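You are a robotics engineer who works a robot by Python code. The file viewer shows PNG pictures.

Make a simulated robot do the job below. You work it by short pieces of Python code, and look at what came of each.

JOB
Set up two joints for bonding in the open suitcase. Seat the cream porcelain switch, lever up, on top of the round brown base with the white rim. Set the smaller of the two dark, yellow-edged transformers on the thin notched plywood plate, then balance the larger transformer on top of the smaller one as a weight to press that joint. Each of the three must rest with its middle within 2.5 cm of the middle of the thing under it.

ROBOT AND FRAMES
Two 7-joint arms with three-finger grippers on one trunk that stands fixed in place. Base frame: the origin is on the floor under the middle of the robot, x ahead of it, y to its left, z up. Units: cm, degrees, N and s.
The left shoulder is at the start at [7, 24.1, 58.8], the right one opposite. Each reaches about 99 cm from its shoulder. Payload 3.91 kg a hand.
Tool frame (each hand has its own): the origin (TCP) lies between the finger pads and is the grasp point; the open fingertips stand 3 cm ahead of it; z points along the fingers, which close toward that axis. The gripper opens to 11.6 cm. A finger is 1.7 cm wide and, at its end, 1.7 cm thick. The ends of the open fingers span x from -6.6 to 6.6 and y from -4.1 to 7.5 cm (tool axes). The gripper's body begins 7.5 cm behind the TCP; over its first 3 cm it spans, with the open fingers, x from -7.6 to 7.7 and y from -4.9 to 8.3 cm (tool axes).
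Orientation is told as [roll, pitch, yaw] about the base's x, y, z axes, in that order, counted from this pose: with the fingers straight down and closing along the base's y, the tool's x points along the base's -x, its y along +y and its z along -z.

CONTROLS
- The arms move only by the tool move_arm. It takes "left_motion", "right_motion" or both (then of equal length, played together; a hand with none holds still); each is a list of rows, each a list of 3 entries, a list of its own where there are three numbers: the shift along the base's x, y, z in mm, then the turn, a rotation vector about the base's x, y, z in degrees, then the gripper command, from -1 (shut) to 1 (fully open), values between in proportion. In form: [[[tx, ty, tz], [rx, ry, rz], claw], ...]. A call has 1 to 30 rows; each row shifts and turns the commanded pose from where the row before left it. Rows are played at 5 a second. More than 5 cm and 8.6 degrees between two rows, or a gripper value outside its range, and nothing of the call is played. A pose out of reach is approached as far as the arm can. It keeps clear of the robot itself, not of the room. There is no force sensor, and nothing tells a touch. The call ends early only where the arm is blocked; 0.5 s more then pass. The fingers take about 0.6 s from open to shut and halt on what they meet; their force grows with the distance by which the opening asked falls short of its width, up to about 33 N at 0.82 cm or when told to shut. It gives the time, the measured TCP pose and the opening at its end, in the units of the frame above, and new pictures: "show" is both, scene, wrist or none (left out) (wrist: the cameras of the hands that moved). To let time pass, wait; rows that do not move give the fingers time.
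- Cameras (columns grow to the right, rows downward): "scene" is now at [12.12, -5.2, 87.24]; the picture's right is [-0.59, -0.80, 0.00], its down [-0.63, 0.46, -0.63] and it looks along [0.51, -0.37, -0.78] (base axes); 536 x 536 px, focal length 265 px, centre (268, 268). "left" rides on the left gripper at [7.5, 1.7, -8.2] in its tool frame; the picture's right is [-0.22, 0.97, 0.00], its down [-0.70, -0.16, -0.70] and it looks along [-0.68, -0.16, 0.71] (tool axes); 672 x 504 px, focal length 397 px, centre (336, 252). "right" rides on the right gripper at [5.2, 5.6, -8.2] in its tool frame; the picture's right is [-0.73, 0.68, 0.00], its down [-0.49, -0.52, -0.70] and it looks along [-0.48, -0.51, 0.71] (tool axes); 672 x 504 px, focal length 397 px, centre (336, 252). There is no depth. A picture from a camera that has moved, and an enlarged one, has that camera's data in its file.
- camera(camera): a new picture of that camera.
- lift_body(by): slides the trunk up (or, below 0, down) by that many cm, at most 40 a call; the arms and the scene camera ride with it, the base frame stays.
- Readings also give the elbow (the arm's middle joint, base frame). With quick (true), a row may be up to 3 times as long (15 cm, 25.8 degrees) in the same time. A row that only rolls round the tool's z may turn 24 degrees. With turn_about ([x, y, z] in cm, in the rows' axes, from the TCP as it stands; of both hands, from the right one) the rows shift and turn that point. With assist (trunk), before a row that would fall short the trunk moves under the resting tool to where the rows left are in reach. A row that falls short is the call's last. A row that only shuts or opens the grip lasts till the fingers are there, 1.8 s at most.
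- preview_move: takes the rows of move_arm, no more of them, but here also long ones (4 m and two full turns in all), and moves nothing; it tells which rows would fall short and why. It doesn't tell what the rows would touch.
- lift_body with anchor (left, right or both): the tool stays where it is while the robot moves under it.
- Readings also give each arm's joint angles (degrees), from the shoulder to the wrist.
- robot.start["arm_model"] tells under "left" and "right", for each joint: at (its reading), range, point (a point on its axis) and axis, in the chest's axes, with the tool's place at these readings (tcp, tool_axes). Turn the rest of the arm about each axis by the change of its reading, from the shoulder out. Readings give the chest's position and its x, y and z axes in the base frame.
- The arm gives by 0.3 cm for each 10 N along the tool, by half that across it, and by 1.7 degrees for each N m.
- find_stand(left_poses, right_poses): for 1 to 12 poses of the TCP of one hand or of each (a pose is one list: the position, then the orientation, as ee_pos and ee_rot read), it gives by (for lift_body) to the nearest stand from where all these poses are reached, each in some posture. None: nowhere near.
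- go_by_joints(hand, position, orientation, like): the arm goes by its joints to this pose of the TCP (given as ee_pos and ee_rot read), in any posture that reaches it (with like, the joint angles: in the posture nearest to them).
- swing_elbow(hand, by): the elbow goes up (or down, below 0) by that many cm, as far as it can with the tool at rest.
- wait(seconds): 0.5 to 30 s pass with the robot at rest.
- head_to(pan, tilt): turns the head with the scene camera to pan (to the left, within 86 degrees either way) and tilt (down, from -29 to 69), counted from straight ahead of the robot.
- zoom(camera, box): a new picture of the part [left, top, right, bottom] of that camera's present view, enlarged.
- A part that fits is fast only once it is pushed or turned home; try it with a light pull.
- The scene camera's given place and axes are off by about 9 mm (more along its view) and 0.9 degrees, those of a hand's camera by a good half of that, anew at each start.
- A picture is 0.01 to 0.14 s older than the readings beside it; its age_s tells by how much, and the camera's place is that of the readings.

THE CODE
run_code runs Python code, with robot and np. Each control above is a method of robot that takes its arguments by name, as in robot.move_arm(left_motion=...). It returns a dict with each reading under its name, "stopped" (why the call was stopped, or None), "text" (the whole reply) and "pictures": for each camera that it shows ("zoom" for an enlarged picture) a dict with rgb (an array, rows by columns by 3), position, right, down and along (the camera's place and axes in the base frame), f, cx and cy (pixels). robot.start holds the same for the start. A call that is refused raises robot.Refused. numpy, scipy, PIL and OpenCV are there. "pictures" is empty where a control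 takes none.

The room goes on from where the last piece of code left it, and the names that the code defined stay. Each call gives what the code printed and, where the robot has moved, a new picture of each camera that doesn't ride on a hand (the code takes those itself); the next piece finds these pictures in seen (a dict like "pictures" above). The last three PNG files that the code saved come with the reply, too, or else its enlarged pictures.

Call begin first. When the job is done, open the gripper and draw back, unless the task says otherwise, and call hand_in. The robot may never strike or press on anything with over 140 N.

Request:
begin()

```text
The code runs in /workdir/runs/start0.
time: 0.0
left_ee_pos: [60.79, -11.93, 22.54]
left_ee_rot: [0.0, 0.1, 0.1]
left_grip_width: 11.58
left_joint angles: [97.0, -2.8, 59.2, 70.3, 87.6, 75.0, -134.2]
left_elbow: [44.04, 19.61, 61.81]
right_ee_pos: [36.37, -50.01, 22.11]
right_ee_rot: [0.0, 0.0, 0.1]
right_grip_width: 11.6
right_joint angles: [147.6, 34.4, -30.8, 124.3, -33.9, -14.7, -3.8]
right_elbow: [24.92, -46.21, 82.39]
trunk travel left (down, up): [-12.5, 71.5]
chest position: [0.12, -0.06, 58.78]
chest axes: [[1.0, -0.0004, -0.0039], [0.0004, 1.0, 0.0021], [0.0039, -0.0021, 1.0]]
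head pan, tilt: [-36.4, 50.8]
at 0 s; pictures: scene
```

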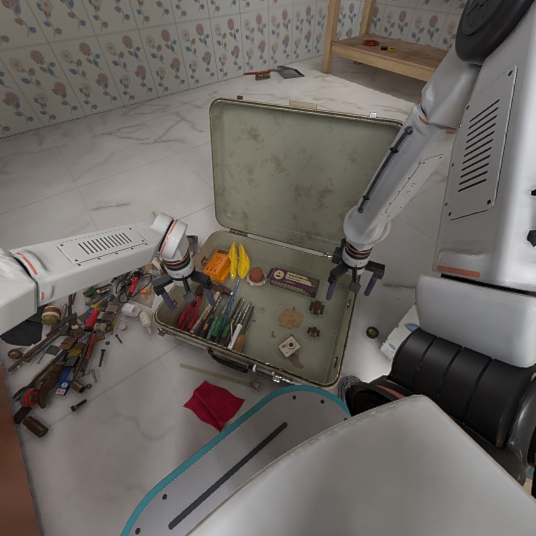

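```python
from PIL import Image
import json
print(robot.start.keys())
z=robot.zoom(camera='scene',box=[230,250,350,370])
Image.fromarray(z['pictures']['zoom']['rgb']).save('z.png')
for c in ['left','right']:
    r=robot.camera(camera=c)
    p=r['pictures'][c]
    Image.fromarray(p['rgb']).save(c+'.png')
    print({k:v for k,v in p.items() if k!='rgb'})
print(robot.start['arm_model'])
print({k:v for k,v in robot.start['pictures']['scene'].items() if k!='rgb'})
```

```text
dict_keys(['stopped', 'text', 'time', 'left_ee_pos', 'left_ee_rot', 'left_grip_width', 'left_joint angles', 'left_elbow', 'right_ee_pos', 'right_ee_rot', 'right_grip_width', 'right_joint angles', 'right_elbow', 'trunk travel left (down, up)', 'chest position', 'chest axes', 'head pan, tilt', 'pictures', 'arm_model'])
{'position': array([ 53.28, -10.36,  30.87]), 'right': array([0.2237, 0.9747, 0.0012]), 'down': array([ 0.6974, -0.161 ,  0.6984]), 'along': array([ 0.681 , -0.1554, -0.7157]), 'f': 396.6, 'cx': 336.0, 'cy': 252.0, 'age_s': 0.024}
{'position': array([ 30.96, -44.39,  30.24]), 'right': array([ 0.732 ,  0.6813, -0.    ]), 'down': array([ 0.4863, -0.5225,  0.7003]), 'along': array([ 0.4771, -0.5126, -0.7139]), 'f': 396.6, 'cx': 336.0, 'cy': 252.0, 'age_s': 0.03}
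{'left': {'at': [97.0, -2.84, 59.17, 70.25, 87.61, 74.99, -134.18], 'range': [[-66.0, 170.0], [-23.0, 147.0], [-147.0, 147.0], [2.0, 144.0], [-164.0, 164.0], [-164.0, 164.0], [-172.0, 172.0]], 'point': [[6.77, 16.63, 0.03], [6.77, 24.22, 0.01], [17.77, 23.67, 1.41], [43.52, 19.61, 3.0], [50.97, 10.11, -1.54], [60.4, -11.76, -13.19], [60.43, -11.78, -18.69]], 'axis': [[0.0, -1.0, 0.0021], [-0.1257, 0.0021, 0.9921], [-0.9909, 0.0492, -0.1256], [0.1331, 0.5102, -0.8497], [-0.3558, 0.8248, 0.4395], [0.6176, 0.605, 0.5025], [-0.0067, 0.003, 1.0]], 'slides': [False, False, False, False, False, False, False], 'tcp': [60.55, -11.83, -35.69], 'tool_axes': [[-1.0, -0.0001, -0.0067], [-0.0001, 1.0, -0.003], [0.0067, -0.003, -1.0]]}, 'right': {'at': [147.55, 34.4, -30.8, 124.28, -33.86, -14.7, -3.8], 'range': [[-66.0, 170.0], [-23.0, 147.0], [-147.0, 147.0], [2.0, 144.0], [-164.0, 164.0], [-164.0, 164.0], [-172.0, 172.0]], 'point': [[6.77, -16.39, 0.1], [6.77, -23.98, 0.11], [11.66, -30.24, 7.88], [24.92, -46.22, 23.71], [29.96, -48.92, 12.15], [35.93, -49.79, -13.67], [35.96, -49.82, -19.16]], 'axis': [[0.0, -1.0, 0.0021], [0.846, -0.0011, -0.5332], [0.44, -0.5636, 0.6992], [0.692, 0.709, 0.136], [0.2251, -0.033, -0.9738], [-0.054, -0.8662, -0.4968], [0.007, -0.0043, -1.0]], 'slides': [False, False, False, False, False, False, False], 'tcp': [36.08, -49.89, -36.16], 'tool_axes': [[-1.0, 0.0001, -0.007], [0.0001, 1.0, -0.0043], [0.007, -0.0043, -1.0]]}}
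{'position': array([12.12, -5.2 , 87.24]), 'right': array([-5.944e-01, -8.042e-01,  6.000e-04]), 'down': array([-0.6257,  0.462 , -0.6285]), 'along': array([ 0.5051, -0.374 , -0.7778]), 'f': 264.9, 'cx': 268.0, 'cy': 268.0, 'age_s': 0.026}
at 0 s; pictures: z.png, left.png, right.png
```

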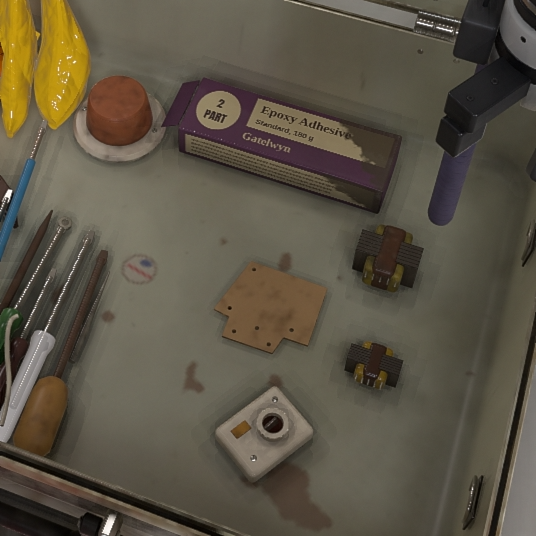

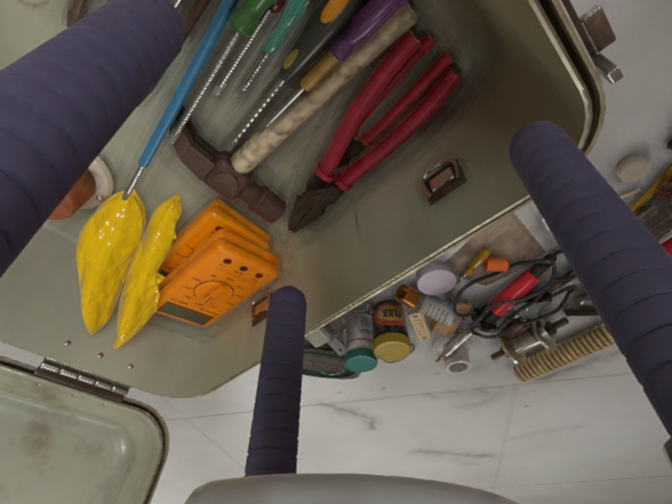

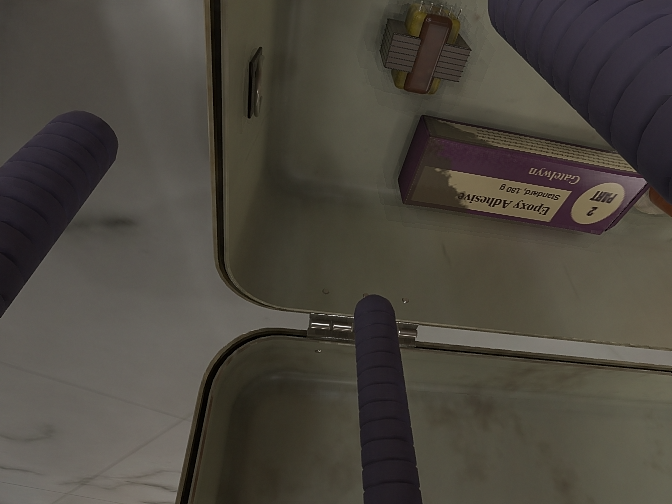

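```python
from scipy.spatial.transform import Rotation as Rot
import cv2
np.set_printoptions(precision=2,suppress=True)
def ray(p,u,v):
    d=np.array(p['along'])+np.array(p['right'])*(u-p['cx'])/p['f']+np.array(p['down'])*(v-p['cy'])/p['f']
    return np.array(p['position'],float),d/np.linalg.norm(d)
def hit(p,u,v,z):
    o,d=ray(p,u,v); return o+d*(z-o[2])/d[2]
def proj(p,X):
    d=np.array(X,float)-p['position']; a=d@p['along']
    return np.array([p['cx']+p['f']*(d@p['right'])/a,p['cy']+p['f']*(d@p['down'])/a])
def tri(obs):
    A=np.zeros((3,3));b=np.zeros(3)
    for p,u,v in obs:
        o,d=ray(p,u,v);M=np.eye(3)-np.outer(d,d);A+=M;b+=M@o
    X=np.linalg.solve(A,b)
    return X,[np.round(proj(p,X)-[u,v],1) for p,u,v in obs]
Z0=z['pictures']['zoom']
print({k:v for k,v in Z0.items() if k!='rgb'})
for n,(u,v,h) in dict(base=(120,100,4),rim=(120,128,1.5),plate=(272,305,1),big=(387,255,4),small=(375,362,3),switch=(265,430,3),box=(290,130,4)).items():
    print(n,hit(Z0,u,v,h))
S0=robot.start['pictures']['scene']
for n,(u,v,h) in dict(c1=(155,322,12),c2=(335,385,12),c3=(215,232,12),c4=(360,270,12),lid1=(212,100,50),lid2=(403,122,50)).items():
    print(n,hit(S0,u,v,h))
z=robot.zoom(camera='scene',box=[140,190,400,450])
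Image.fromarray(z['pictures']['zoom']['rgb']).save('z.png')
```

```text
{'position': array([12.12, -5.2 , 87.24]), 'right': array([-0.59, -0.8 ,  0.  ]), 'down': array([-0.63,  0.46, -0.63]), 'along': array([ 0.51, -0.37, -0.78]), 'f': 1183.0, 'cx': 169.7, 'cy': 80.4, 'age_s': 0.026}
base [ 67.   -40.32   4.  ]
rim [ 66.02 -39.54   1.5 ]
plate [ 44.32 -39.41   1.  ]
big [ 41.15 -48.57   4.  ]
small [ 35.1  -41.86   3.  ]
switch [ 35.93 -31.63   3.  ]
box [ 55.44 -50.38   4.  ]
c1 [64.52  0.05 12.  ]
c2 [ 17.71 -31.82  12.  ]
c3 [ 89.16 -35.17  12.  ]
c4 [ 40.39 -67.69  12.  ]
lid1 [113.   -53.99  50.  ]
lid2 [ 59.38 -94.91  50.  ]
at 0 s; pictures: z.png
```

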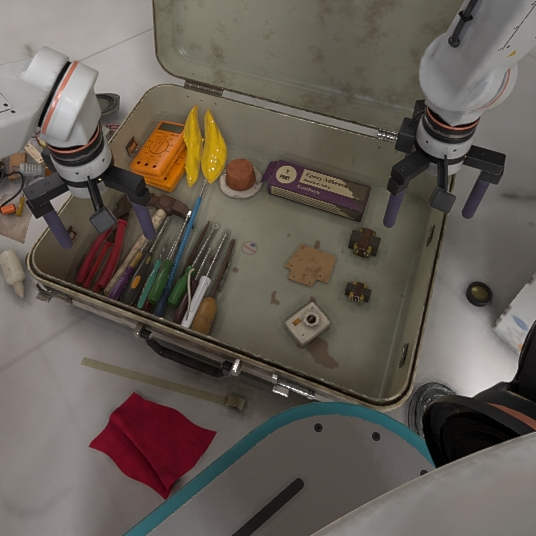

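```python
R0=np.diag([-1.,1,-1])
def RM(rpy): return Rot.from_euler('xyz',rpy,degrees=True).as_matrix()@R0
def RPY(R): return Rot.from_matrix(R@R0).as_euler('xyz',degrees=True)
st=dict(robot.start)
grip={'left':1.0,'right':1.0}
def upd(r):
    for k,v in r.items():
        if k not in('pictures',): st[k]=v
    return r
def pose(h): return np.array(st[h+'_ee_pos'],float),RM(st[h+'_ee_rot'])
def rows_to(h,pos,rpy=None,g=None,step=4.0,astep=7.5,frm=None):
    p,R=pose(h) if frm is None else frm
    d=np.array(pos,float)-p
    rv=np.zeros(3) if rpy is None else Rot.from_matrix(RM(rpy)@R.T).as_rotvec(degrees=True)
    n=int(max(1,np.ceil(np.linalg.norm(d)/step),np.ceil(np.linalg.norm(rv)/astep)))
    g=grip[h] if g is None else g
    return [[list(map(float,d*10/n)),list(map(float,rv/n)),float(g)] for i in range(n)]
def rep(h):
    print(h,'t',st['time'],'pos',st[h+'_ee_pos'],'rot',st[h+'_ee_rot'],'w',st[h+'_grip_width'],'elb',st[h+'_elbow'],'q',st[h+'_joint angles'],'stop',st['stopped'])
def goto(h,pos,rpy=None,g=None,step=4.0,astep=7.5,quiet=False):
    rows=rows_to(h,pos,rpy,g,step,astep)
    if g is not None: grip[h]=g
    for i in range(0,len(rows),30):
        r=upd(robot.move_arm(**{h+'_motion':rows[i:i+30]}))
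        if r['stopped']: print('STOP',r['text']);break
    if not quiet: rep(h)
    return r
def prev(h,pos,rpy=None):
    print(robot.preview_move(**{h+'_motion':rows_to(h,pos,rpy)})['text'])
P={}
def shot(c,name,gain=1.0,save=True):
    p=robot.camera(camera=c)['pictures'][c]; P[name]=p
    if save: Image.fromarray(np.clip(p['rgb']*gain,0,255).astype(np.uint8)).save(name+'.png')
    return p
def zshot(c,box,name,gain=1.0):
    p=robot.zoom(camera=c,box=[int(b) for b in box])['pictures']['zoom']; P[name]=p
    Image.fromarray(np.clip(p['rgb']*gain,0,255).astype(np.uint8)).save(name+'.png')
    return p
for zz in (10,20,30): print('base edge',zz,hit(S0,300,387,zz),hit(S0,345,405,zz),hit(S0,200,455,zz))
prev('right',[38,-36,24],[0,0,0])
```

```text
base edge 10 [ 23.21 -24.41  10.  ] [ 12.73 -31.04  10.  ] [25.78  4.83 10.  ]
base edge 20 [ 21.78 -21.92  20.  ] [ 12.65 -27.69  20.  ] [24.01  3.53 20.  ]
base edge 30 [ 20.34 -19.43  30.  ] [ 12.57 -24.35  30.  ] [22.24  2.23 30.  ]
every row is in reach
at 0 s; pictures: scene
```

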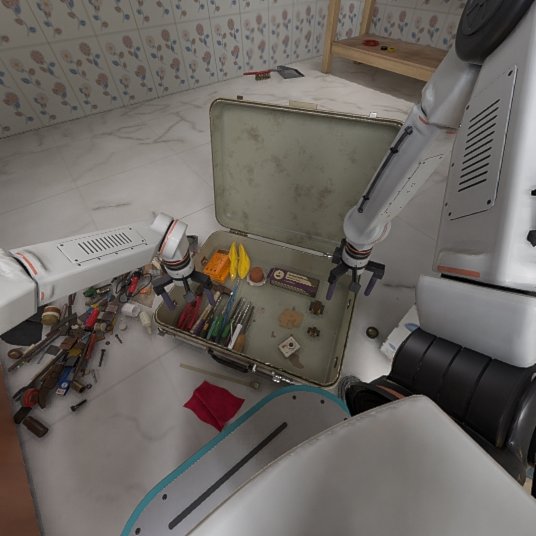

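```python
goto('right',[36,-35,22],[0,0,0])
shot('right','a1',1.6)
```

```text
right t 1.9 pos [35.94, -34.79, 22.23] rot [0.0, 0.1, 0.1] w 11.6 elb [32.63, -33.62, 83.98] q [139.5, 13.6, -15.3, 137.3, -26.5, -0.2, 6.2] stop None
at 2 s; pictures: scene, a1.png
```

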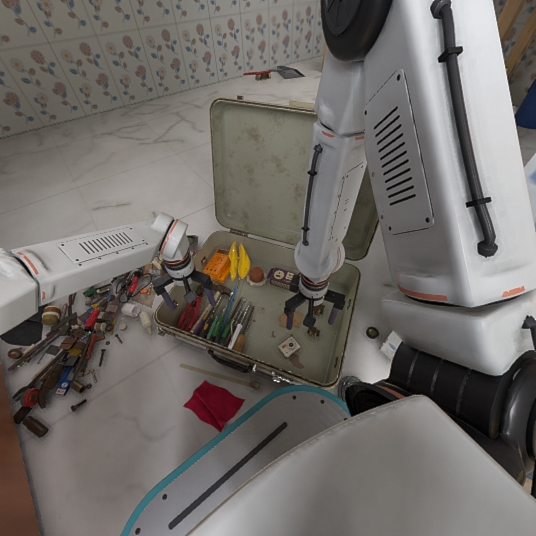

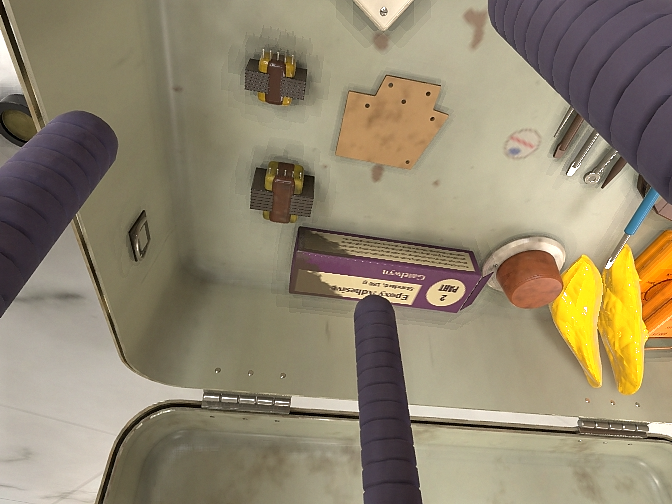

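```python
zshot('right',[210,30,350,135],'a1s',1.8)
zshot('right',[212,140,352,245],'a1b',1.8)
zshot('right',[455,215,595,320],'a1r',1.6)
zshot('right',[310,55,470,175],'a1p',1.6)
import os
os.utime('a1s.png');os.utime('a1b.png');os.utime('a1r.png')
```

```text
at 2 s; pictures: a1p.png, a1r.png, a1s.png
```

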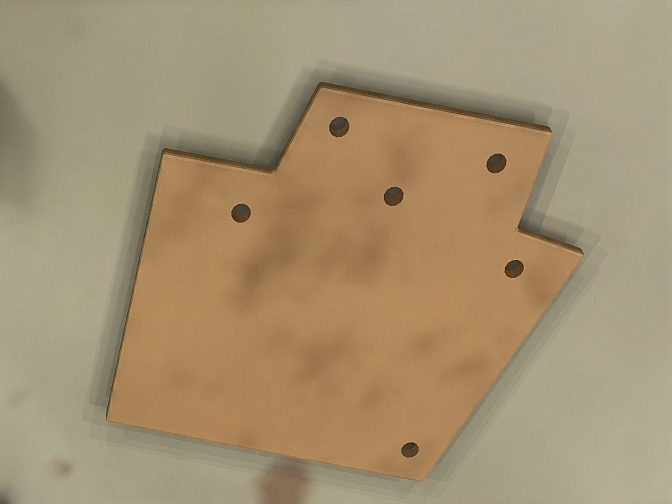

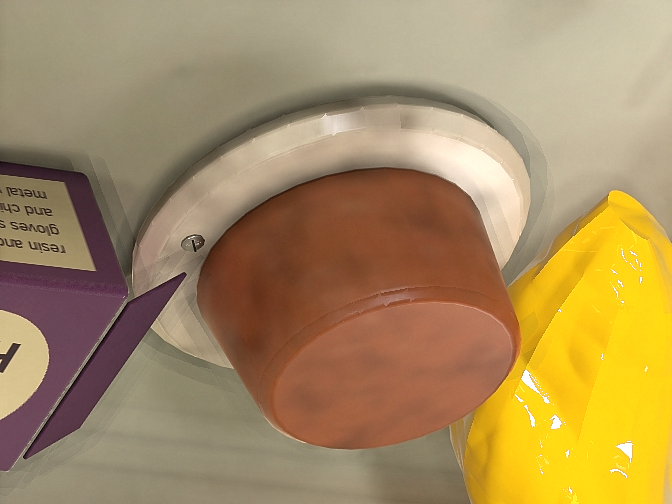

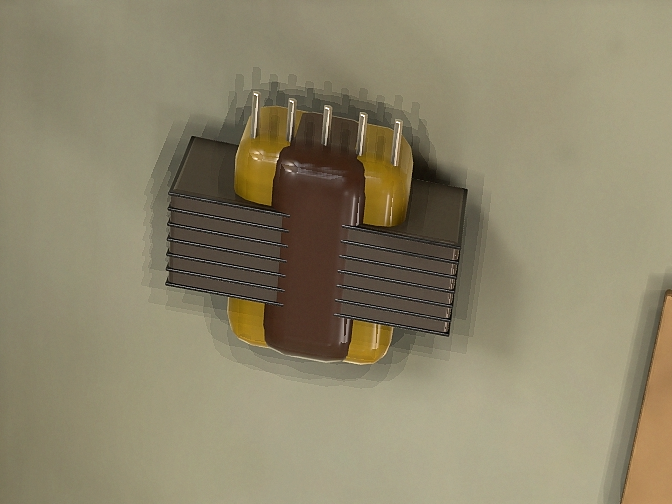

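View /workdir/runs/start0/a1b.png

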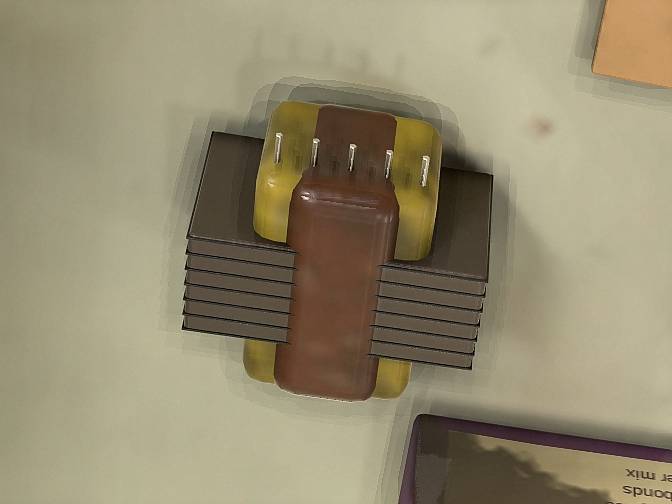

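```python
prev('right',[42,-33,20],[0,0,-80])
goto('right',[42,-33,20],[0,0,-80])
shot('right','a2',1.6)
```

```text
every row is in reach
right t 4.4 pos [42.06, -33.1, 19.86] rot [-0.3, -0.2, -80.5] w 11.6 elb [35.89, -30.5, 81.18] q [132.7, 8.9, -10.5, 127.5, 18.9, -5.6, 50.8] stop None
at 4 s; pictures: scene, a2.png
```

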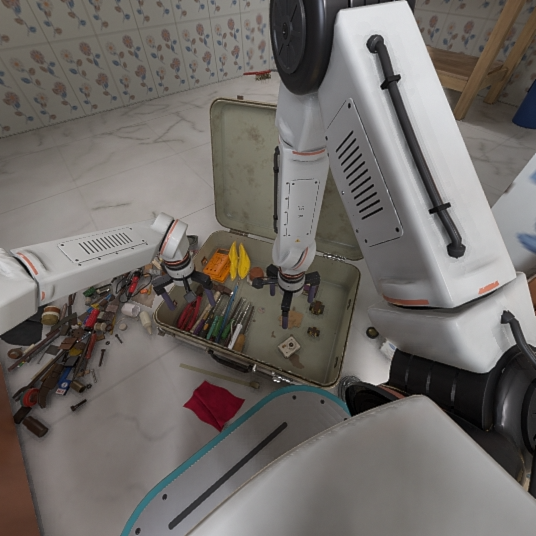

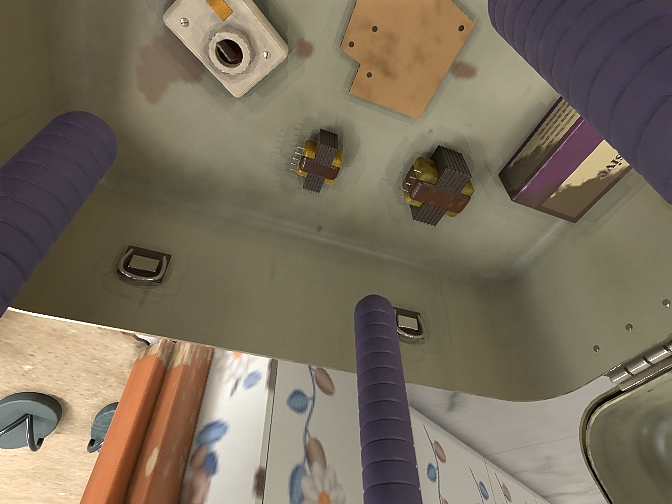

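```python
zshot('right',[260,115,380,205],'a2s',2.0)
zshot('right',[370,135,505,236],'a2b',2.0)
zshot('right',[150,0,300,112],'a2w',1.6)
zshot('right',[320,0,490,128],'a2p',1.6)
import time
for n in ['a2s','a2b','a2w']:
    time.sleep(0.02); Image.open(n+'.png').copy().save(n+'.png')
```

```text
at 4 s; pictures: a2s.png, a2b.png, a2w.png
```

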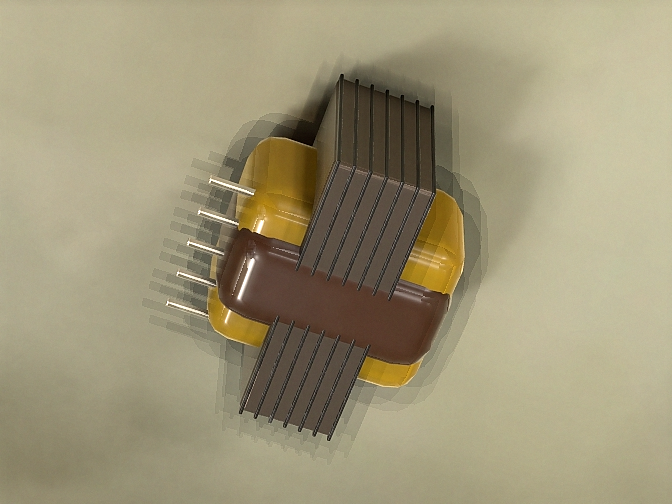

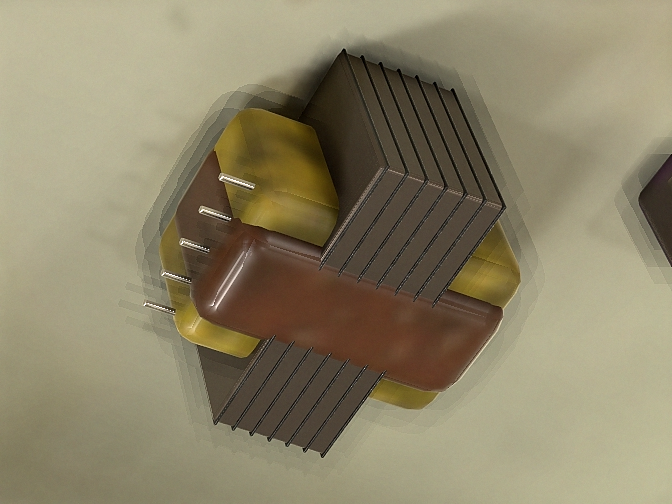

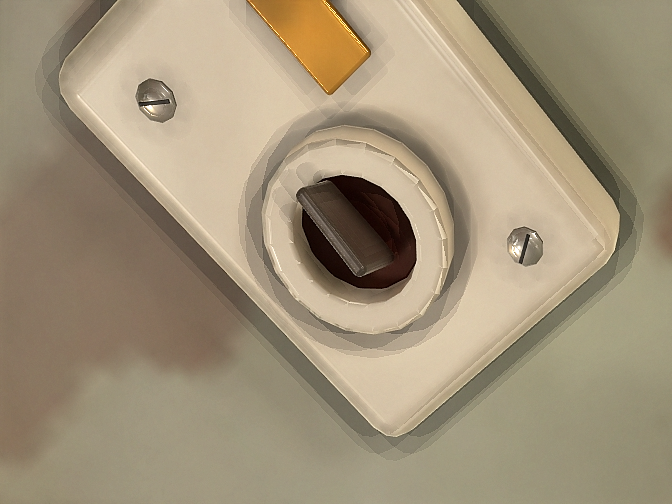

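View /workdir/runs/start0/a2p.png

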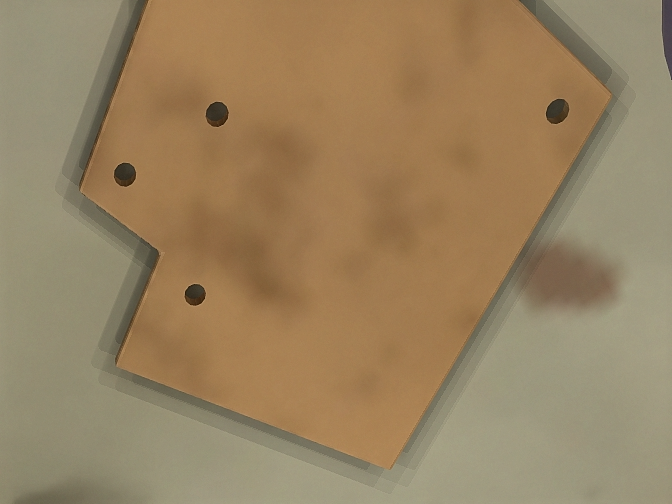

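```python
def T(name,*obs):
    X,e=tri([(P[n],u,v) for n,u,v in obs]); print(name,X,[list(a) for a in np.array(e).tolist()]); return X
for a,b in [((241,213),(195,294)),((339,126),(124,174)),((393,196),(217,113)),((409,450),(557,111)),((108,419),(391,467)),((163,152),(117,364)),((423,481),(612,96))]:
    T('plate',('a1p',*a),('a2p',*b))
sm=[T('small',('a1s',*a),('a2s',*b)) for a,b in [((461,246),(338,163)),((449,335),(435,193)),((166,285),(331,439)),((168,193),(240,412)),((467,189),(342,76)),((398,121),(210,181)),((256,93),(167,304))]]
bg=[T('big',('a1b',*a),('a2b',*b)) for a,b in [((488,281),(387,168)),((472,368),(505,206)),((183,329),(323,456)),((188,236),(214,424)),((492,175),(344,50)),((426,157),(220,178)),((279,134),(144,304))]]
for c in (sm,bg):
    c=np.array(c);L=(c[0]+c[1]-c[2]-c[3])/2;W=(c[1]+c[2]-c[0]-c[3])/2
    print(c[:4].mean(0),np.linalg.norm(L),np.linalg.norm(W),np.degrees(np.arctan2(L[1],L[0])),np.degrees(np.arctan2(W[1],W[0])))
```

```text
plate [ 41.95 -37.36  -0.45] [[11.4, -17.5], [13.7, 16.7]]
plate [ 42.1  -35.    -0.48] [[12.9, -18.4], [15.0, 18.3]]
plate [ 43.86 -35.2   -0.55] [[12.6, -17.5], [14.8, 18.9]]
plate [ 48.34 -38.58  -0.62] [[9.6, -14.4], [13.0, 17.6]]
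plate [ 43.11 -42.35  -0.52] [[8.4, -14.9], [11.4, 14.1]]
plate [ 40.09 -37.56  -0.54] [[11.3, -18.2], [13.5, 15.9]]
plate [ 49.15 -38.9   -0.61] [[8.7, -13.2], [12.1, 16.4]]
small [ 36.68 -38.5    1.79] [[12.1, -21.6], [18.0, 19.9]]
small [ 37.41 -39.65   1.75] [[11.8, -21.3], [17.9, 20.4]]
small [ 33.81 -41.89   1.83] [[11.4, -23.0], [17.0, 19.2]]
small [ 33.08 -40.74   1.85] [[12.5, -24.9], [18.2, 20.0]]
small [ 36.67 -38.51  -0.57] [[12.6, -22.1], [18.5, 20.6]]
small [ 34.98 -37.88   1.34] [[13.5, -24.4], [19.5, 20.9]]
small [ 33.26 -38.93   1.43] [[13.0, -25.0], [18.7, 19.9]]
big [ 43.28 -45.36   2.76] [[7.6, -15.6], [13.0, 16.1]]
big [ 44.4  -47.12   2.69] [[7.0, -15.2], [12.9, 16.0]]
big [ 39.88 -49.86   2.85] [[7.5, -17.0], [12.3, 15.8]]
big [ 38.77 -48.09   2.88] [[7.8, -17.2], [12.2, 15.4]]
big [ 43.27 -45.41  -0.7 ] [[8.5, -16.4], [13.5, 16.8]]
big [ 41.08 -44.45   2.1 ] [[8.5, -17.0], [13.3, 16.4]]
big [ 38.92 -45.77   2.16] [[8.5, -17.6], [12.8, 15.8]]
[ 35.24 -40.2    1.8 ] 4.237653672094625 1.363625380398628 31.925999274496426 -57.844578656524895
[ 41.58 -47.61   2.79] 5.2807722444744485 2.0846382472701097 31.213635402879305 -57.92430582257056
at 4 s; pictures: none, as the robot has not moved
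```

```python
def zat(c,X,name,half_cm=5,gain=1.8,base=None):
    p=base if base is not None else robot.camera(camera=c)['pictures'][c]
    u,v=proj(p,X); dist=(np.array(X)-p['position'])@p['along']
    H,W=p['rgb'].shape[:2]
    hh=max(half_cm*p['f']/dist,H/12); hw=hh*W/H
    l=np.clip(u-hw,0,W-2*hw); t=np.clip(v-hh,0,H-2*hh)
    if not(0<u<W and 0<v<H): print(name,'out of view',u,v); return None
    return zshot(c,[l,t,l+2*hw,t+2*hh],name,gain)
OBJ=dict(p=([44.5,-37.8,0],5),s=([35.2,-40.2,1.5],3.2),b=([41.6,-47.6,2],4),w=([36.5,-30,1.5],5),r=([65,-38,3],5.5))
def views(tag,keys='psbwr',c='right'):
    p=shot(c,tag,1.6)
    for k in keys: zat(c,OBJ[k][0],tag+k,OBJ[k][1],base=p)
def show(*names):
    for n in names:
        time.sleep(0.03); Image.open(n+'.png').copy().save(n+'.png')
prev('right',[48,-39,20],[0,0,-155])
goto('right',[48,-39,20],[0,0,-155])
views('a3','psbw')
show('a3','a3w','a3s')
```

```text
every row is in reach
right t 6.8 pos [47.86, -39.18, 19.83] rot [0.3, 0.0, -155.0] w 11.6 elb [37.93, -27.66, 78.94] q [127.7, 3.7, -19.6, 115.3, 51.0, -21.2, 101.0] stop None
at 7 s; pictures: scene, a3.png, a3w.png, a3s.png
```

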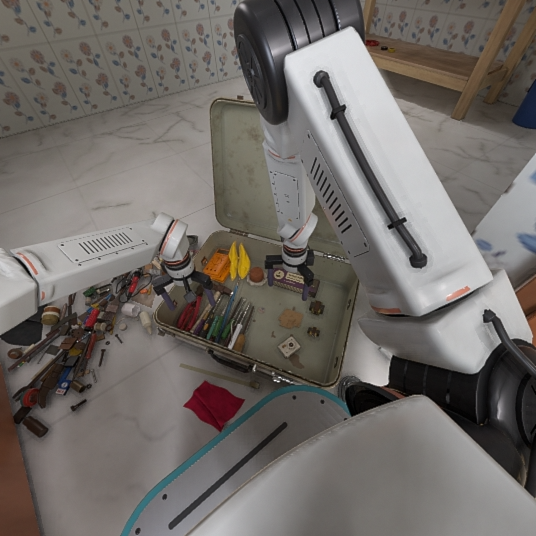

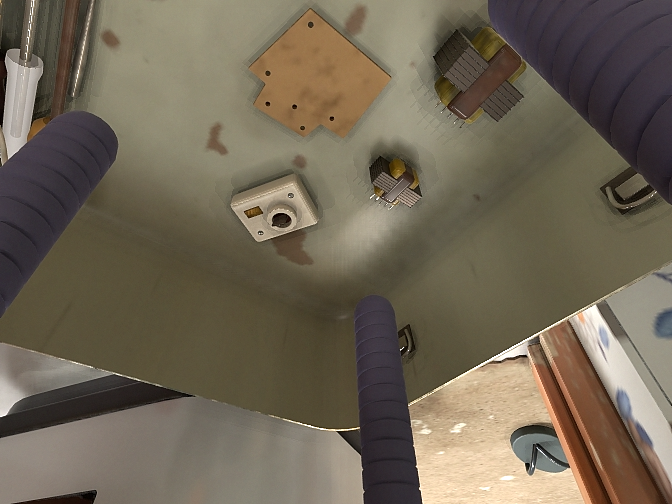

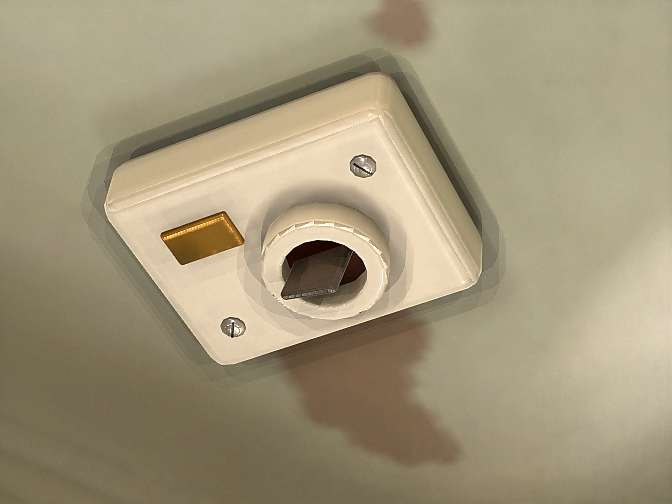

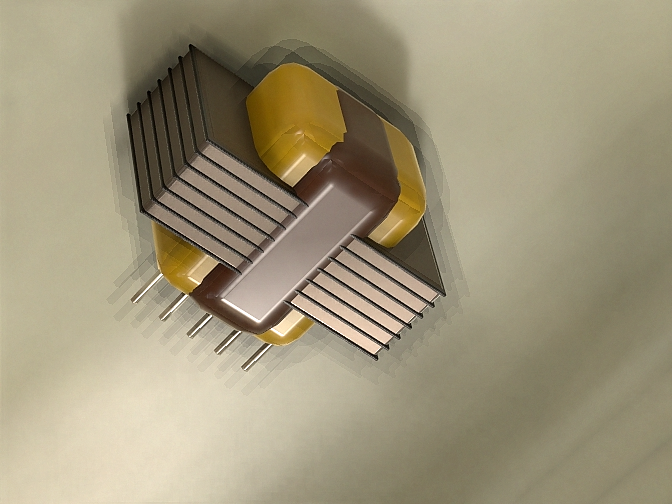

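```python
def tilted(yaw,t):
    R=RM([0,0,yaw]); right=R@np.array([-0.732,0.6813,0])
    for s in (1,-1):
        R2=Rot.from_rotvec(right*s*t,degrees=True).as_matrix()@R
        al=R2@np.array([-0.477,-0.5126,0.714])
        if (al[2]<-0.714)==(t>0): return RPY(R2)
rp=tilted(-80,25); print(rp)
prev('right',[42,-34,27],rp)
goto('right',[42,-34,27],rp)
views('a4','psbw')
prev('right',[40,-35,17],[0,0,35])
goto('right',[40,-35,20],[0,0,0])
goto('right',[38,-35,19],[0,0,35])
views('a5','psbr')
show('a4','a4w','a5')
```

```text
[ 18.85  16.73 -77.2 ]
every row is in reach
STOP time: 9.5
left_ee_pos: [60.78, -11.92, 22.51]
left_ee_rot: [0.0, 0.1, 0.1]
left_grip_width: 11.58
left_joint angles: [97.0, -3.0, 59.2, 70.1, 87.6, 75.1, -134.3]
left_elbow: [43.89, 19.19, 61.59]
right_ee_pos: [42.61, -34.47, 26.37]
right_ee_rot: [15.8, 16.4, -85.5]
right_grip_width: 11.6
right_joint angles: [154.0, 38.3, -20.0, 133.3, 10.8, -5.6, 42.0]
right_elbow: [22.06, -47.8, 82.96]
right joints allow a turn about the tool's z of: [180.0, -300.0]
trunk travel left (down, up): [-12.5, 71.5]
chest position: [0.3, -0.07, 58.86]
chest axes: [[1.0, 0.0001, -0.0042], [-0.0001, 1.0, 0.0011], [0.0042, -0.0011, 1.0]]
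head pan, tilt: [-36.4, 50.8]
stopped in row 11 (right hand): the arm was blocked; the commanded pose is now the measured one
right t 9.5 pos [42.61, -34.47, 26.37] rot [15.8, 16.4, -85.5] w 11.6 elb [22.06, -47.8, 82.96] q [154.0, 38.3, -20.0, 133.3, 10.8, -5.6, 42.0] stop stopped in row 11 (right hand): the arm was blocked; the commanded pose is now the measured one
every row is in reach
right t 12.7 pos [39.94, -35.02, 19.87] rot [0.3, -0.1, -0.1] w 11.6 elb [34.73, -34.38, 81.11] q [134.3, 14.9, -12.2, 129.7, -24.2, -3.2, 6.7] stop None
right t 14.1 pos [38.17, -35.11, 18.96] rot [0.2, 0.1, 35.3] w 11.6 elb [35.03, -33.87, 80.89] q [133.1, 14.1, -13.3, 131.8, -42.5, 0.7, -12.5] stop None
at 14 s; pictures: scene, a4.png, a4w.png, a5.png
```

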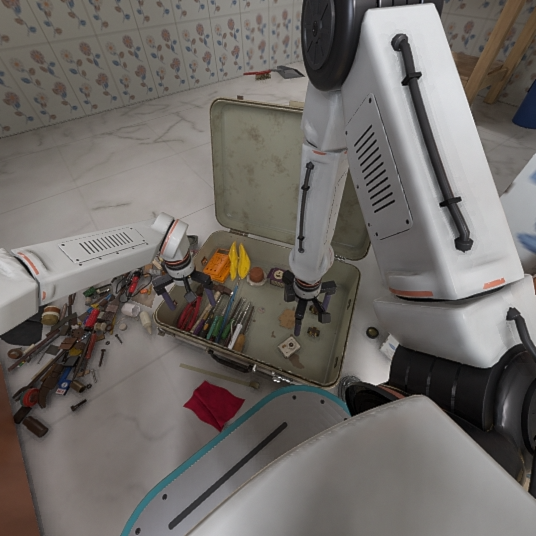

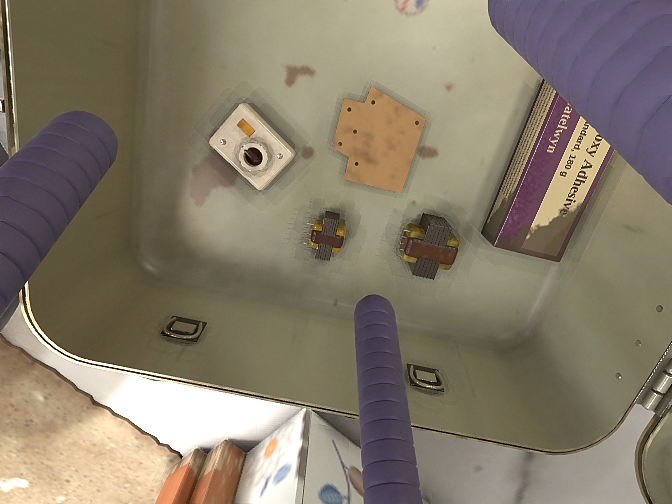

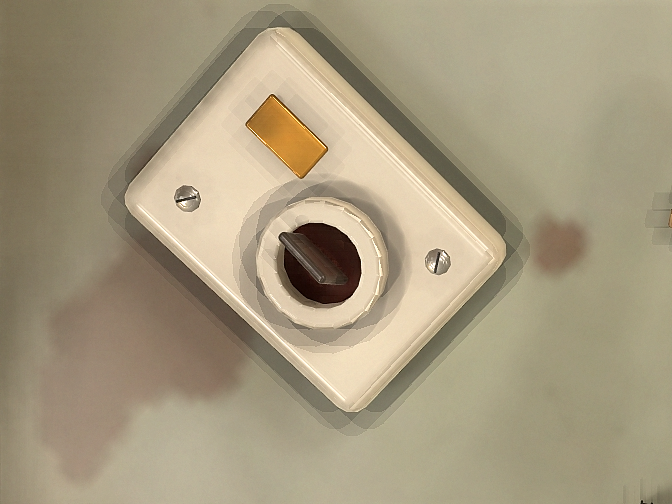

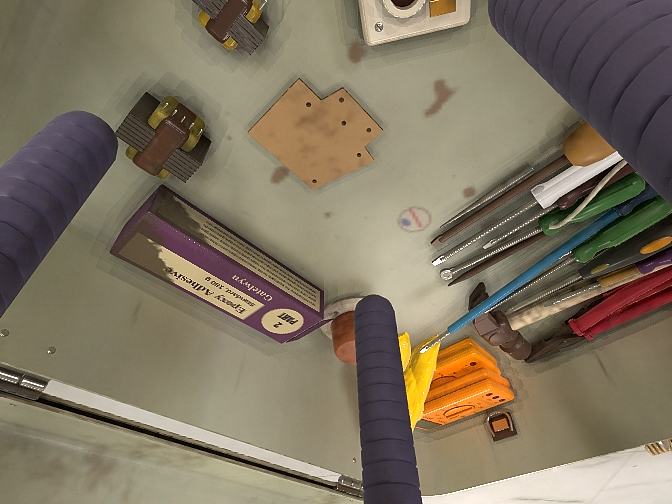

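```python
r=upd(robot.head_to(pan=-86,tilt=35)); P['h1']=r['pictures']['scene']; Image.fromarray(P['h1']['rgb']).save('h1.png')
r=upd(robot.head_to(pan=-86,tilt=0)); P['h2']=r['pictures']['scene']; Image.fromarray(P['h2']['rgb']).save('h2.png')
r=upd(robot.head_to(pan=-70,tilt=62)); P['h3']=r['pictures']['scene']
for n in ['h1','h2','h3']: print({k:v for k,v in P[n].items() if k!='rgb'})
```

```text
{'position': array([ 6.08, -9.95, 89.8 ]), 'right': array([-1.  , -0.07,  0.  ]), 'down': array([-0.04,  0.57, -0.82]), 'along': array([ 0.06, -0.82, -0.58]), 'f': 264.9, 'cx': 268.0, 'cy': 268.0, 'age_s': 0.024}
{'position': array([  6.14, -10.39,  96.13]), 'right': array([-1.  , -0.07,  0.  ]), 'down': array([-0.,  0., -1.]), 'along': array([ 0.07, -1.  , -0.  ]), 'f': 264.9, 'cx': 268.0, 'cy': 268.0, 'age_s': 0.036}
{'position': array([ 7.76, -6.74, 85.75]), 'right': array([-0.94, -0.34,  0.  ]), 'down': array([-0.3 ,  0.83, -0.47]), 'along': array([ 0.16, -0.44, -0.88]), 'f': 264.9, 'cx': 268.0, 'cy': 268.0, 'age_s': 0.025}
at 19 s; pictures: scene, h1.png, h2.png
```

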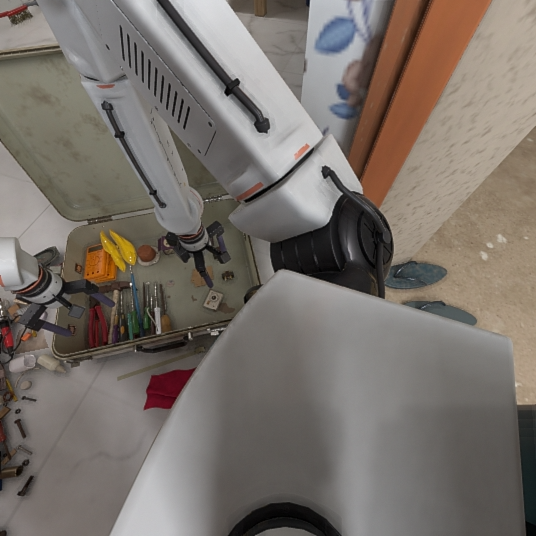

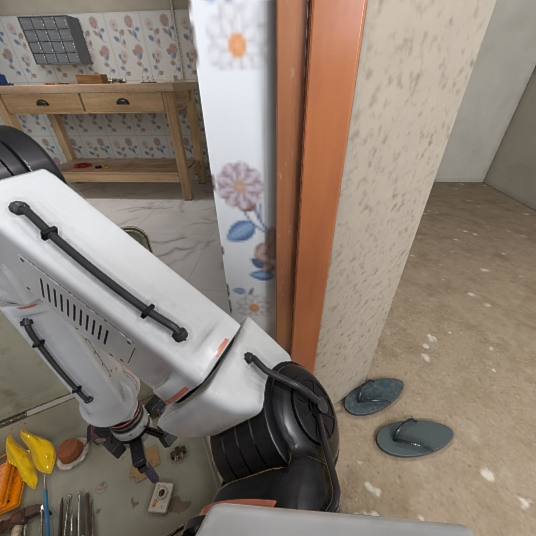

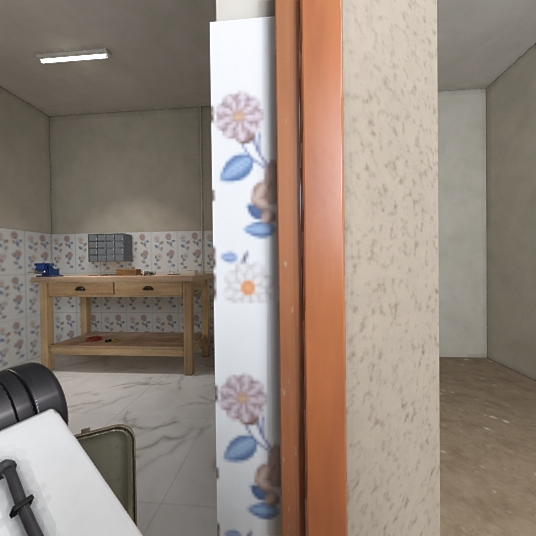

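```python
def xy_int(obs):
    A=np.zeros((2,2));b=np.zeros(2)
    for n,u,v in obs:
        o,d=ray(P[n],u,v);d=d[:2]/np.linalg.norm(d[:2]);M=np.eye(2)-np.outer(d,d);A+=M;b+=M@o[:2]
    return np.linalg.solve(A,b)
print('tile corner',xy_int([('h2',213,268),('a4',307,450),('a2',357,420)]),xy_int([('h2',213,268),('a4',307,450)]))
print('jamb',xy_int([('h2',278,268),('a2',212,360)]))
upd(robot.head_to(pan=-36.4,tilt=55))
# hole detection
holes0=np.array([[41.95,-37.36,-0.45],[42.1,-35.0,-0.48],[43.86,-35.2,-0.55],[48.34,-38.58,-0.62]])
holes0=np.vstack([holes0,hit(P['a1p'],496,163,-0.5),hit(P['a1p'],514,268,-0.5)])
def blobs(p):
    g=p['rgb'].astype(float)[:,:,0]
    bgm=cv2.medianBlur(p['rgb'][:,:,0].copy(),61).astype(float)
    m=(g<0.68*bgm).astype(np.uint8)
    n,lab,stt,cen=cv2.connectedComponentsWithStats(m)
    return np.array([cen[i]+0.5 for i in range(1,n) if 80<stt[i,4]<900 and 0.55<stt[i,2]/stt[i,3]<1.8 and stt[i,4]>0.55*stt[i,2]*stt[i,3]])
OB=[]
for n in ['a1p','a2p','a3p','a4p','a5p']:
    B=blobs(P[n]); pr=np.array([proj(P[n],h) for h in holes0])
    best=None
    for b in B:
        for q in pr:
            s=b-q
            if np.linalg.norm(s)>90: continue
            D=np.linalg.norm((pr+s)[:,None]-B[None],axis=2); c=np.minimum(D.min(1),20).sum()
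            if best is None or c<best[0]: best=(c,s,D)
    D=best[2]
    for i in range(6):
        if D[i].min()<18: OB.append((n,'h%d'%i,*B[D[i].argmin()]))
    print(n,len(B),best[1],D.min(1))
```

```text
tile corner [ 20.75 -56.99] [ 18.51 -54.03]
jamb [  7.56 -52.74]
a1p 6 [-11.31  17.54] [ 0.    2.49  0.6   3.93 20.77 20.19]
a2p 4 [-13.84 -17.55] [  1.54   0.     1.14   1.52 115.2  201.34]
a3p 6 [-35.47   1.81] [ 4.78  3.67  0.    6.88 17.31 18.99]
a4p 6 [-19.15 -19.53] [ 5.11  5.3   3.09  0.   16.81 16.73]
a5p 6 [-27.87  16.44] [ 2.51  2.89  0.    4.51 19.57 19.05]
at 20 s; pictures: scene
```

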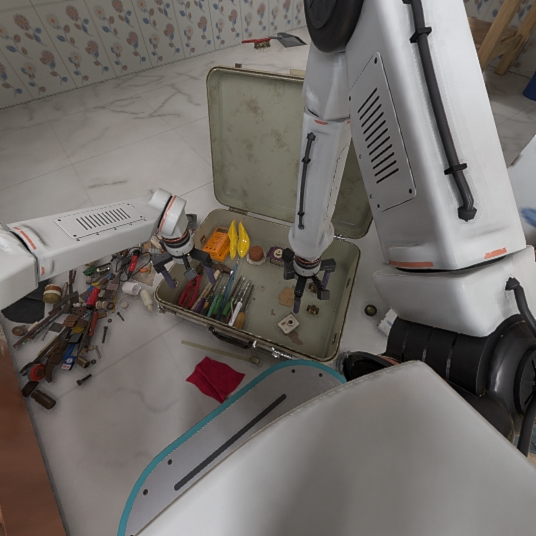

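```python
from scipy.optimize import least_squares
OB=[o for o in OB if o[1] in('h0','h1','h2','h3')]
for k,(a,b) in enumerate([((461,246),(338,163)),((449,335),(435,193)),((166,285),(331,439)),((168,193),(240,412)),((467,189),(342,76))]):
    OB+= [('a1s','s%d'%k,*a),('a2s','s%d'%k,*b)]
OB+=[('a3s','s0',143,212),('a3s','s1',206,142),('a3s','s2',442,293),('a3s','s3',377,359),('a3s','s4',128,114)]
for k,(a,b) in enumerate([((488,281),(387,168)),((472,368),(505,206)),((183,329),(323,456)),((188,236),(214,424)),((492,175),(344,50))]):
    OB+= [('a1b','b%d'%k,*a),('a2b','b%d'%k,*b)]
OB+=[('a2w','w0',155,101),('a3w','w0',233,327),('a4w','w0',187,198),('a2w','w1',525,246),('a3w','w1',363,166),('a4w','w1',438,262)]
OB+=[('a2w','w2',331,95),('a3w','w2',245,243),('a4w','w2',302,179),('a2w','w3',371,53),('a3w','w3',226,212),('a4w','w3',328,149)]
CAL={'right':np.zeros(6),'left':np.zeros(6)}
def corr(p,c):
    Rm=np.array([p['right'],p['down'],p['along']]).T
    Rn=Rm@Rot.from_rotvec(c[3:],degrees=True).as_matrix()
    q=dict(p);q['position']=np.array(p['position'])+Rm@c[:3];q['right'],q['down'],q['along']=Rn.T
    return q
def bundle(OB):
    ids=sorted(set(o[1] for o in OB))
    X0=np.array([tri([(P[n],u,v) for n,i,u,v in OB if i==k])[0] for k in ids])
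    def res(x):
        c=x[:6];X=x[6:].reshape(-1,3);C={n:corr(P[n],c) for n in set(o[0] for o in OB)}
        r=[(proj(C[n],X[ids.index(i)])-[u,v])*396.6/P[n]['f']/0.7 for n,i,u,v in OB]
        return np.concatenate(r+[c[:3]/0.3,c[3:]/0.35])
    s=least_squares(res,np.concatenate([np.zeros(6),X0.ravel()]))
    r=res(s.x)[:-6].reshape(-1,2)*0.7
    for n in sorted(set(o[0] for o in OB)): print(n,np.mean([r[j] for j,o in enumerate(OB) if o[0]==n],0),end='; ')
    print('\ncal',s.x[:6],'rms',np.sqrt((r**2).mean()))
    cov=np.linalg.inv(s.jac.T@s.jac);print('sd',np.sqrt(np.diag(cov))[:9])
    return s.x[:6],dict(zip(ids,s.x[6:].reshape(-1,3)))
CAL['right'],XS=bundle(OB)
for k,v in XS.items(): print(k,v)
show('a3b','a4b','a5r')
```

```text
a1b [ 0.18 -0.42]; a1p [-0.19 -0.78]; a1s [ 0.16 -0.76]; a2b [0.27 0.33]; a2p [-0.21  0.23]; a2s [0.89 0.71]; a2w [-0.07  0.5 ]; a3p [-0.17 -0.29]; a3s [-0.37  0.01]; a3w [-0.43 -0.49]; a4p [-0.01  0.21]; a4w [-0.24 -0.18]; a5p [-0.06  0.84]; 
cal [0.38 0.6  0.83 0.76 0.1  0.8 ] rms 0.46236587337996454
sd [0.09 0.14 0.09 0.19 0.14 0.19 0.05 0.1  0.17]
b0 [ 43.41 -44.79   4.07]
b1 [ 44.43 -46.44   4.01]
b2 [ 40.18 -49.04   4.  ]
b3 [ 39.16 -47.39   4.02]
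b4 [ 43.43 -44.87   0.71]
h0 [ 42.23 -37.32   0.92]
h1 [ 42.4  -35.1    0.93]
h2 [ 44.03 -35.27   0.93]
h3 [ 48.21 -38.46   0.94]
s0 [ 37.27 -38.42   2.92]
s1 [ 37.95 -39.48   2.95]
s2 [ 34.54 -41.61   2.87]
s3 [ 33.86 -40.54   2.87]
s4 [ 37.28 -38.42   0.64]
w0 [ 35.69 -27.94   2.07]
w1 [ 38.21 -32.11   2.17]
w2 [ 37.56 -29.28   2.23]
w3 [ 38.3  -29.28   2.16]
at 20 s; pictures: a3b.png, a4b.png, a5r.png
```

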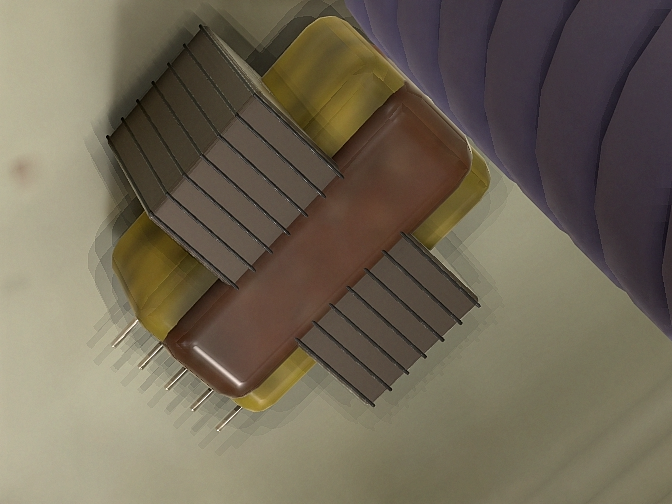

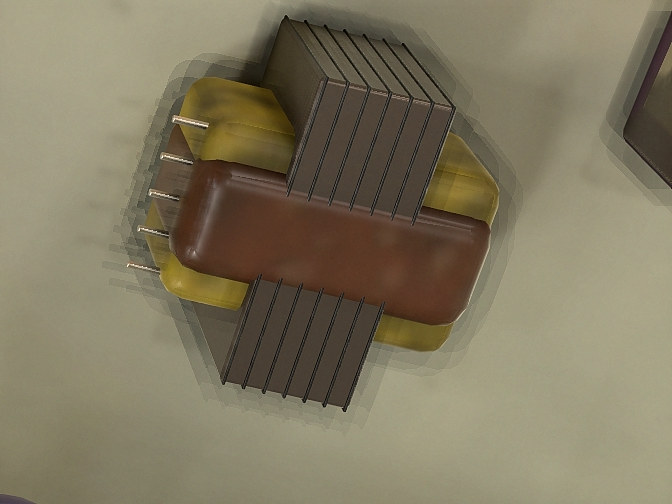

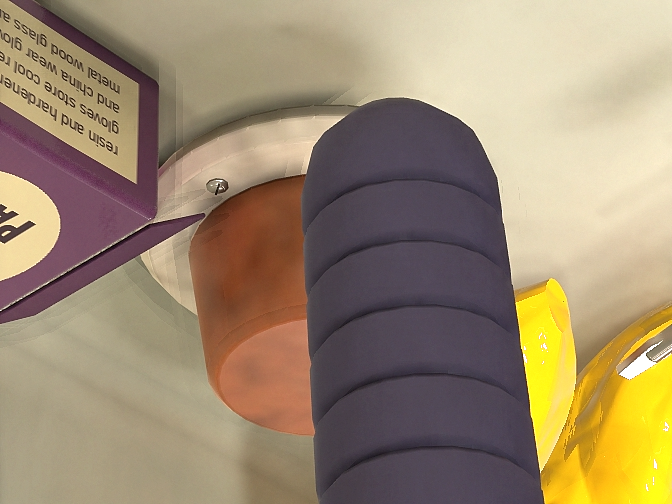

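```python
def C(n,h='right'): return corr(P[n],CAL[h])
p=shot('right','f',1.8,save=False)
tp,tR=pose('right')
im=np.clip(p['rgb']*1.8,0,255).astype(np.uint8).copy()
for q,col in((p,(255,0,0)),(C('f'),(0,255,0))):
    for a in (90,210,330):
        X=tp+tR@np.array([6.65*np.cos(np.radians(a)),6.65*np.sin(np.radians(a)),2.15])
        u,v=proj(q,X);d=np.linalg.norm(X-q['position']);print(a,u,v,396.6*0.85/d)
        ray0=(X-q['position'])/d; e1=np.cross(ray0,[0,0,1]);e1/=np.linalg.norm(e1);e2=np.cross(ray0,e1)
        pts=np.array([proj(q,X+0.85*(np.cos(t)*e1+np.sin(t)*e2)) for t in np.linspace(0,6.283,40)])
        cv2.polylines(im,[np.round(pts).astype(np.int32)],True,col,1)
Image.fromarray(im).resize((1344,1008)).save('f.png')
for n,pts in [('a4w',[(277,25),(510,247),(352,416),(121,201)]),('a3w',[(102,209),(385,110),(484,282),(220,369)])]:
    c=np.array([hit(C(n),u,v,1.9) for u,v in pts]);print(c,c.mean(0),[np.linalg.norm(c[i]-c[i-1]).round(2) for i in range(4)])
print(tri([(C('a4w'),279,236),(C('a3w'),281,297),(C('a2w'),297,195)]))
print(tri([(C('a4w'),321,266),(C('a3w'),323,272),(C('a2w'),354,239)]))
print(tri([(C('a4w'),277,30),(C('a3w'),113,168)]))
```

```text
90 526.5604149394851 33.79381247983474 28.52725290388337
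210 381.8762972821982 315.5338486974681 19.024337908078994
330 122.09064056673603 157.6333572511931 24.37744666268252
90 521.4179134799431 -9.056049873147117 29.809656454475224
210 375.32119517225215 309.13893725735 20.09041180808758
330 91.06475267373864 138.1226822406823 25.062959762290443
[[ 39.24 -27.17   1.9 ]
 [ 39.35 -32.92   1.9 ]
 [ 34.72 -32.93   1.9 ]
 [ 34.72 -27.08   1.9 ]] [ 37.01 -30.02   1.9 ] [np.float64(4.52), np.float64(5.75), np.float64(4.64), np.float64(5.85)]
[[ 39.04 -27.06   1.9 ]
 [ 38.94 -32.93   1.9 ]
 [ 34.62 -32.94   1.9 ]
 [ 34.64 -27.04   1.9 ]] [ 36.81 -29.99   1.9 ] [np.float64(4.4), np.float64(5.87), np.float64(4.32), np.float64(5.9)]
(array([ 36.69, -29.73,   3.13]), [array([-0.9, -1.3]), array([ 0.5, -0.2]), array([0.9, 1. ])])
(array([ 36.73, -30.59,   2.83]), [array([-2.4, -1.6]), array([-0.3, -1.2]), array([2.3, 3.4])])
(array([ 38.94, -26.96,   0.41]), [array([-0. , -1.7]), array([1.4, 0.4])])
at 20 s; pictures: f.png
```

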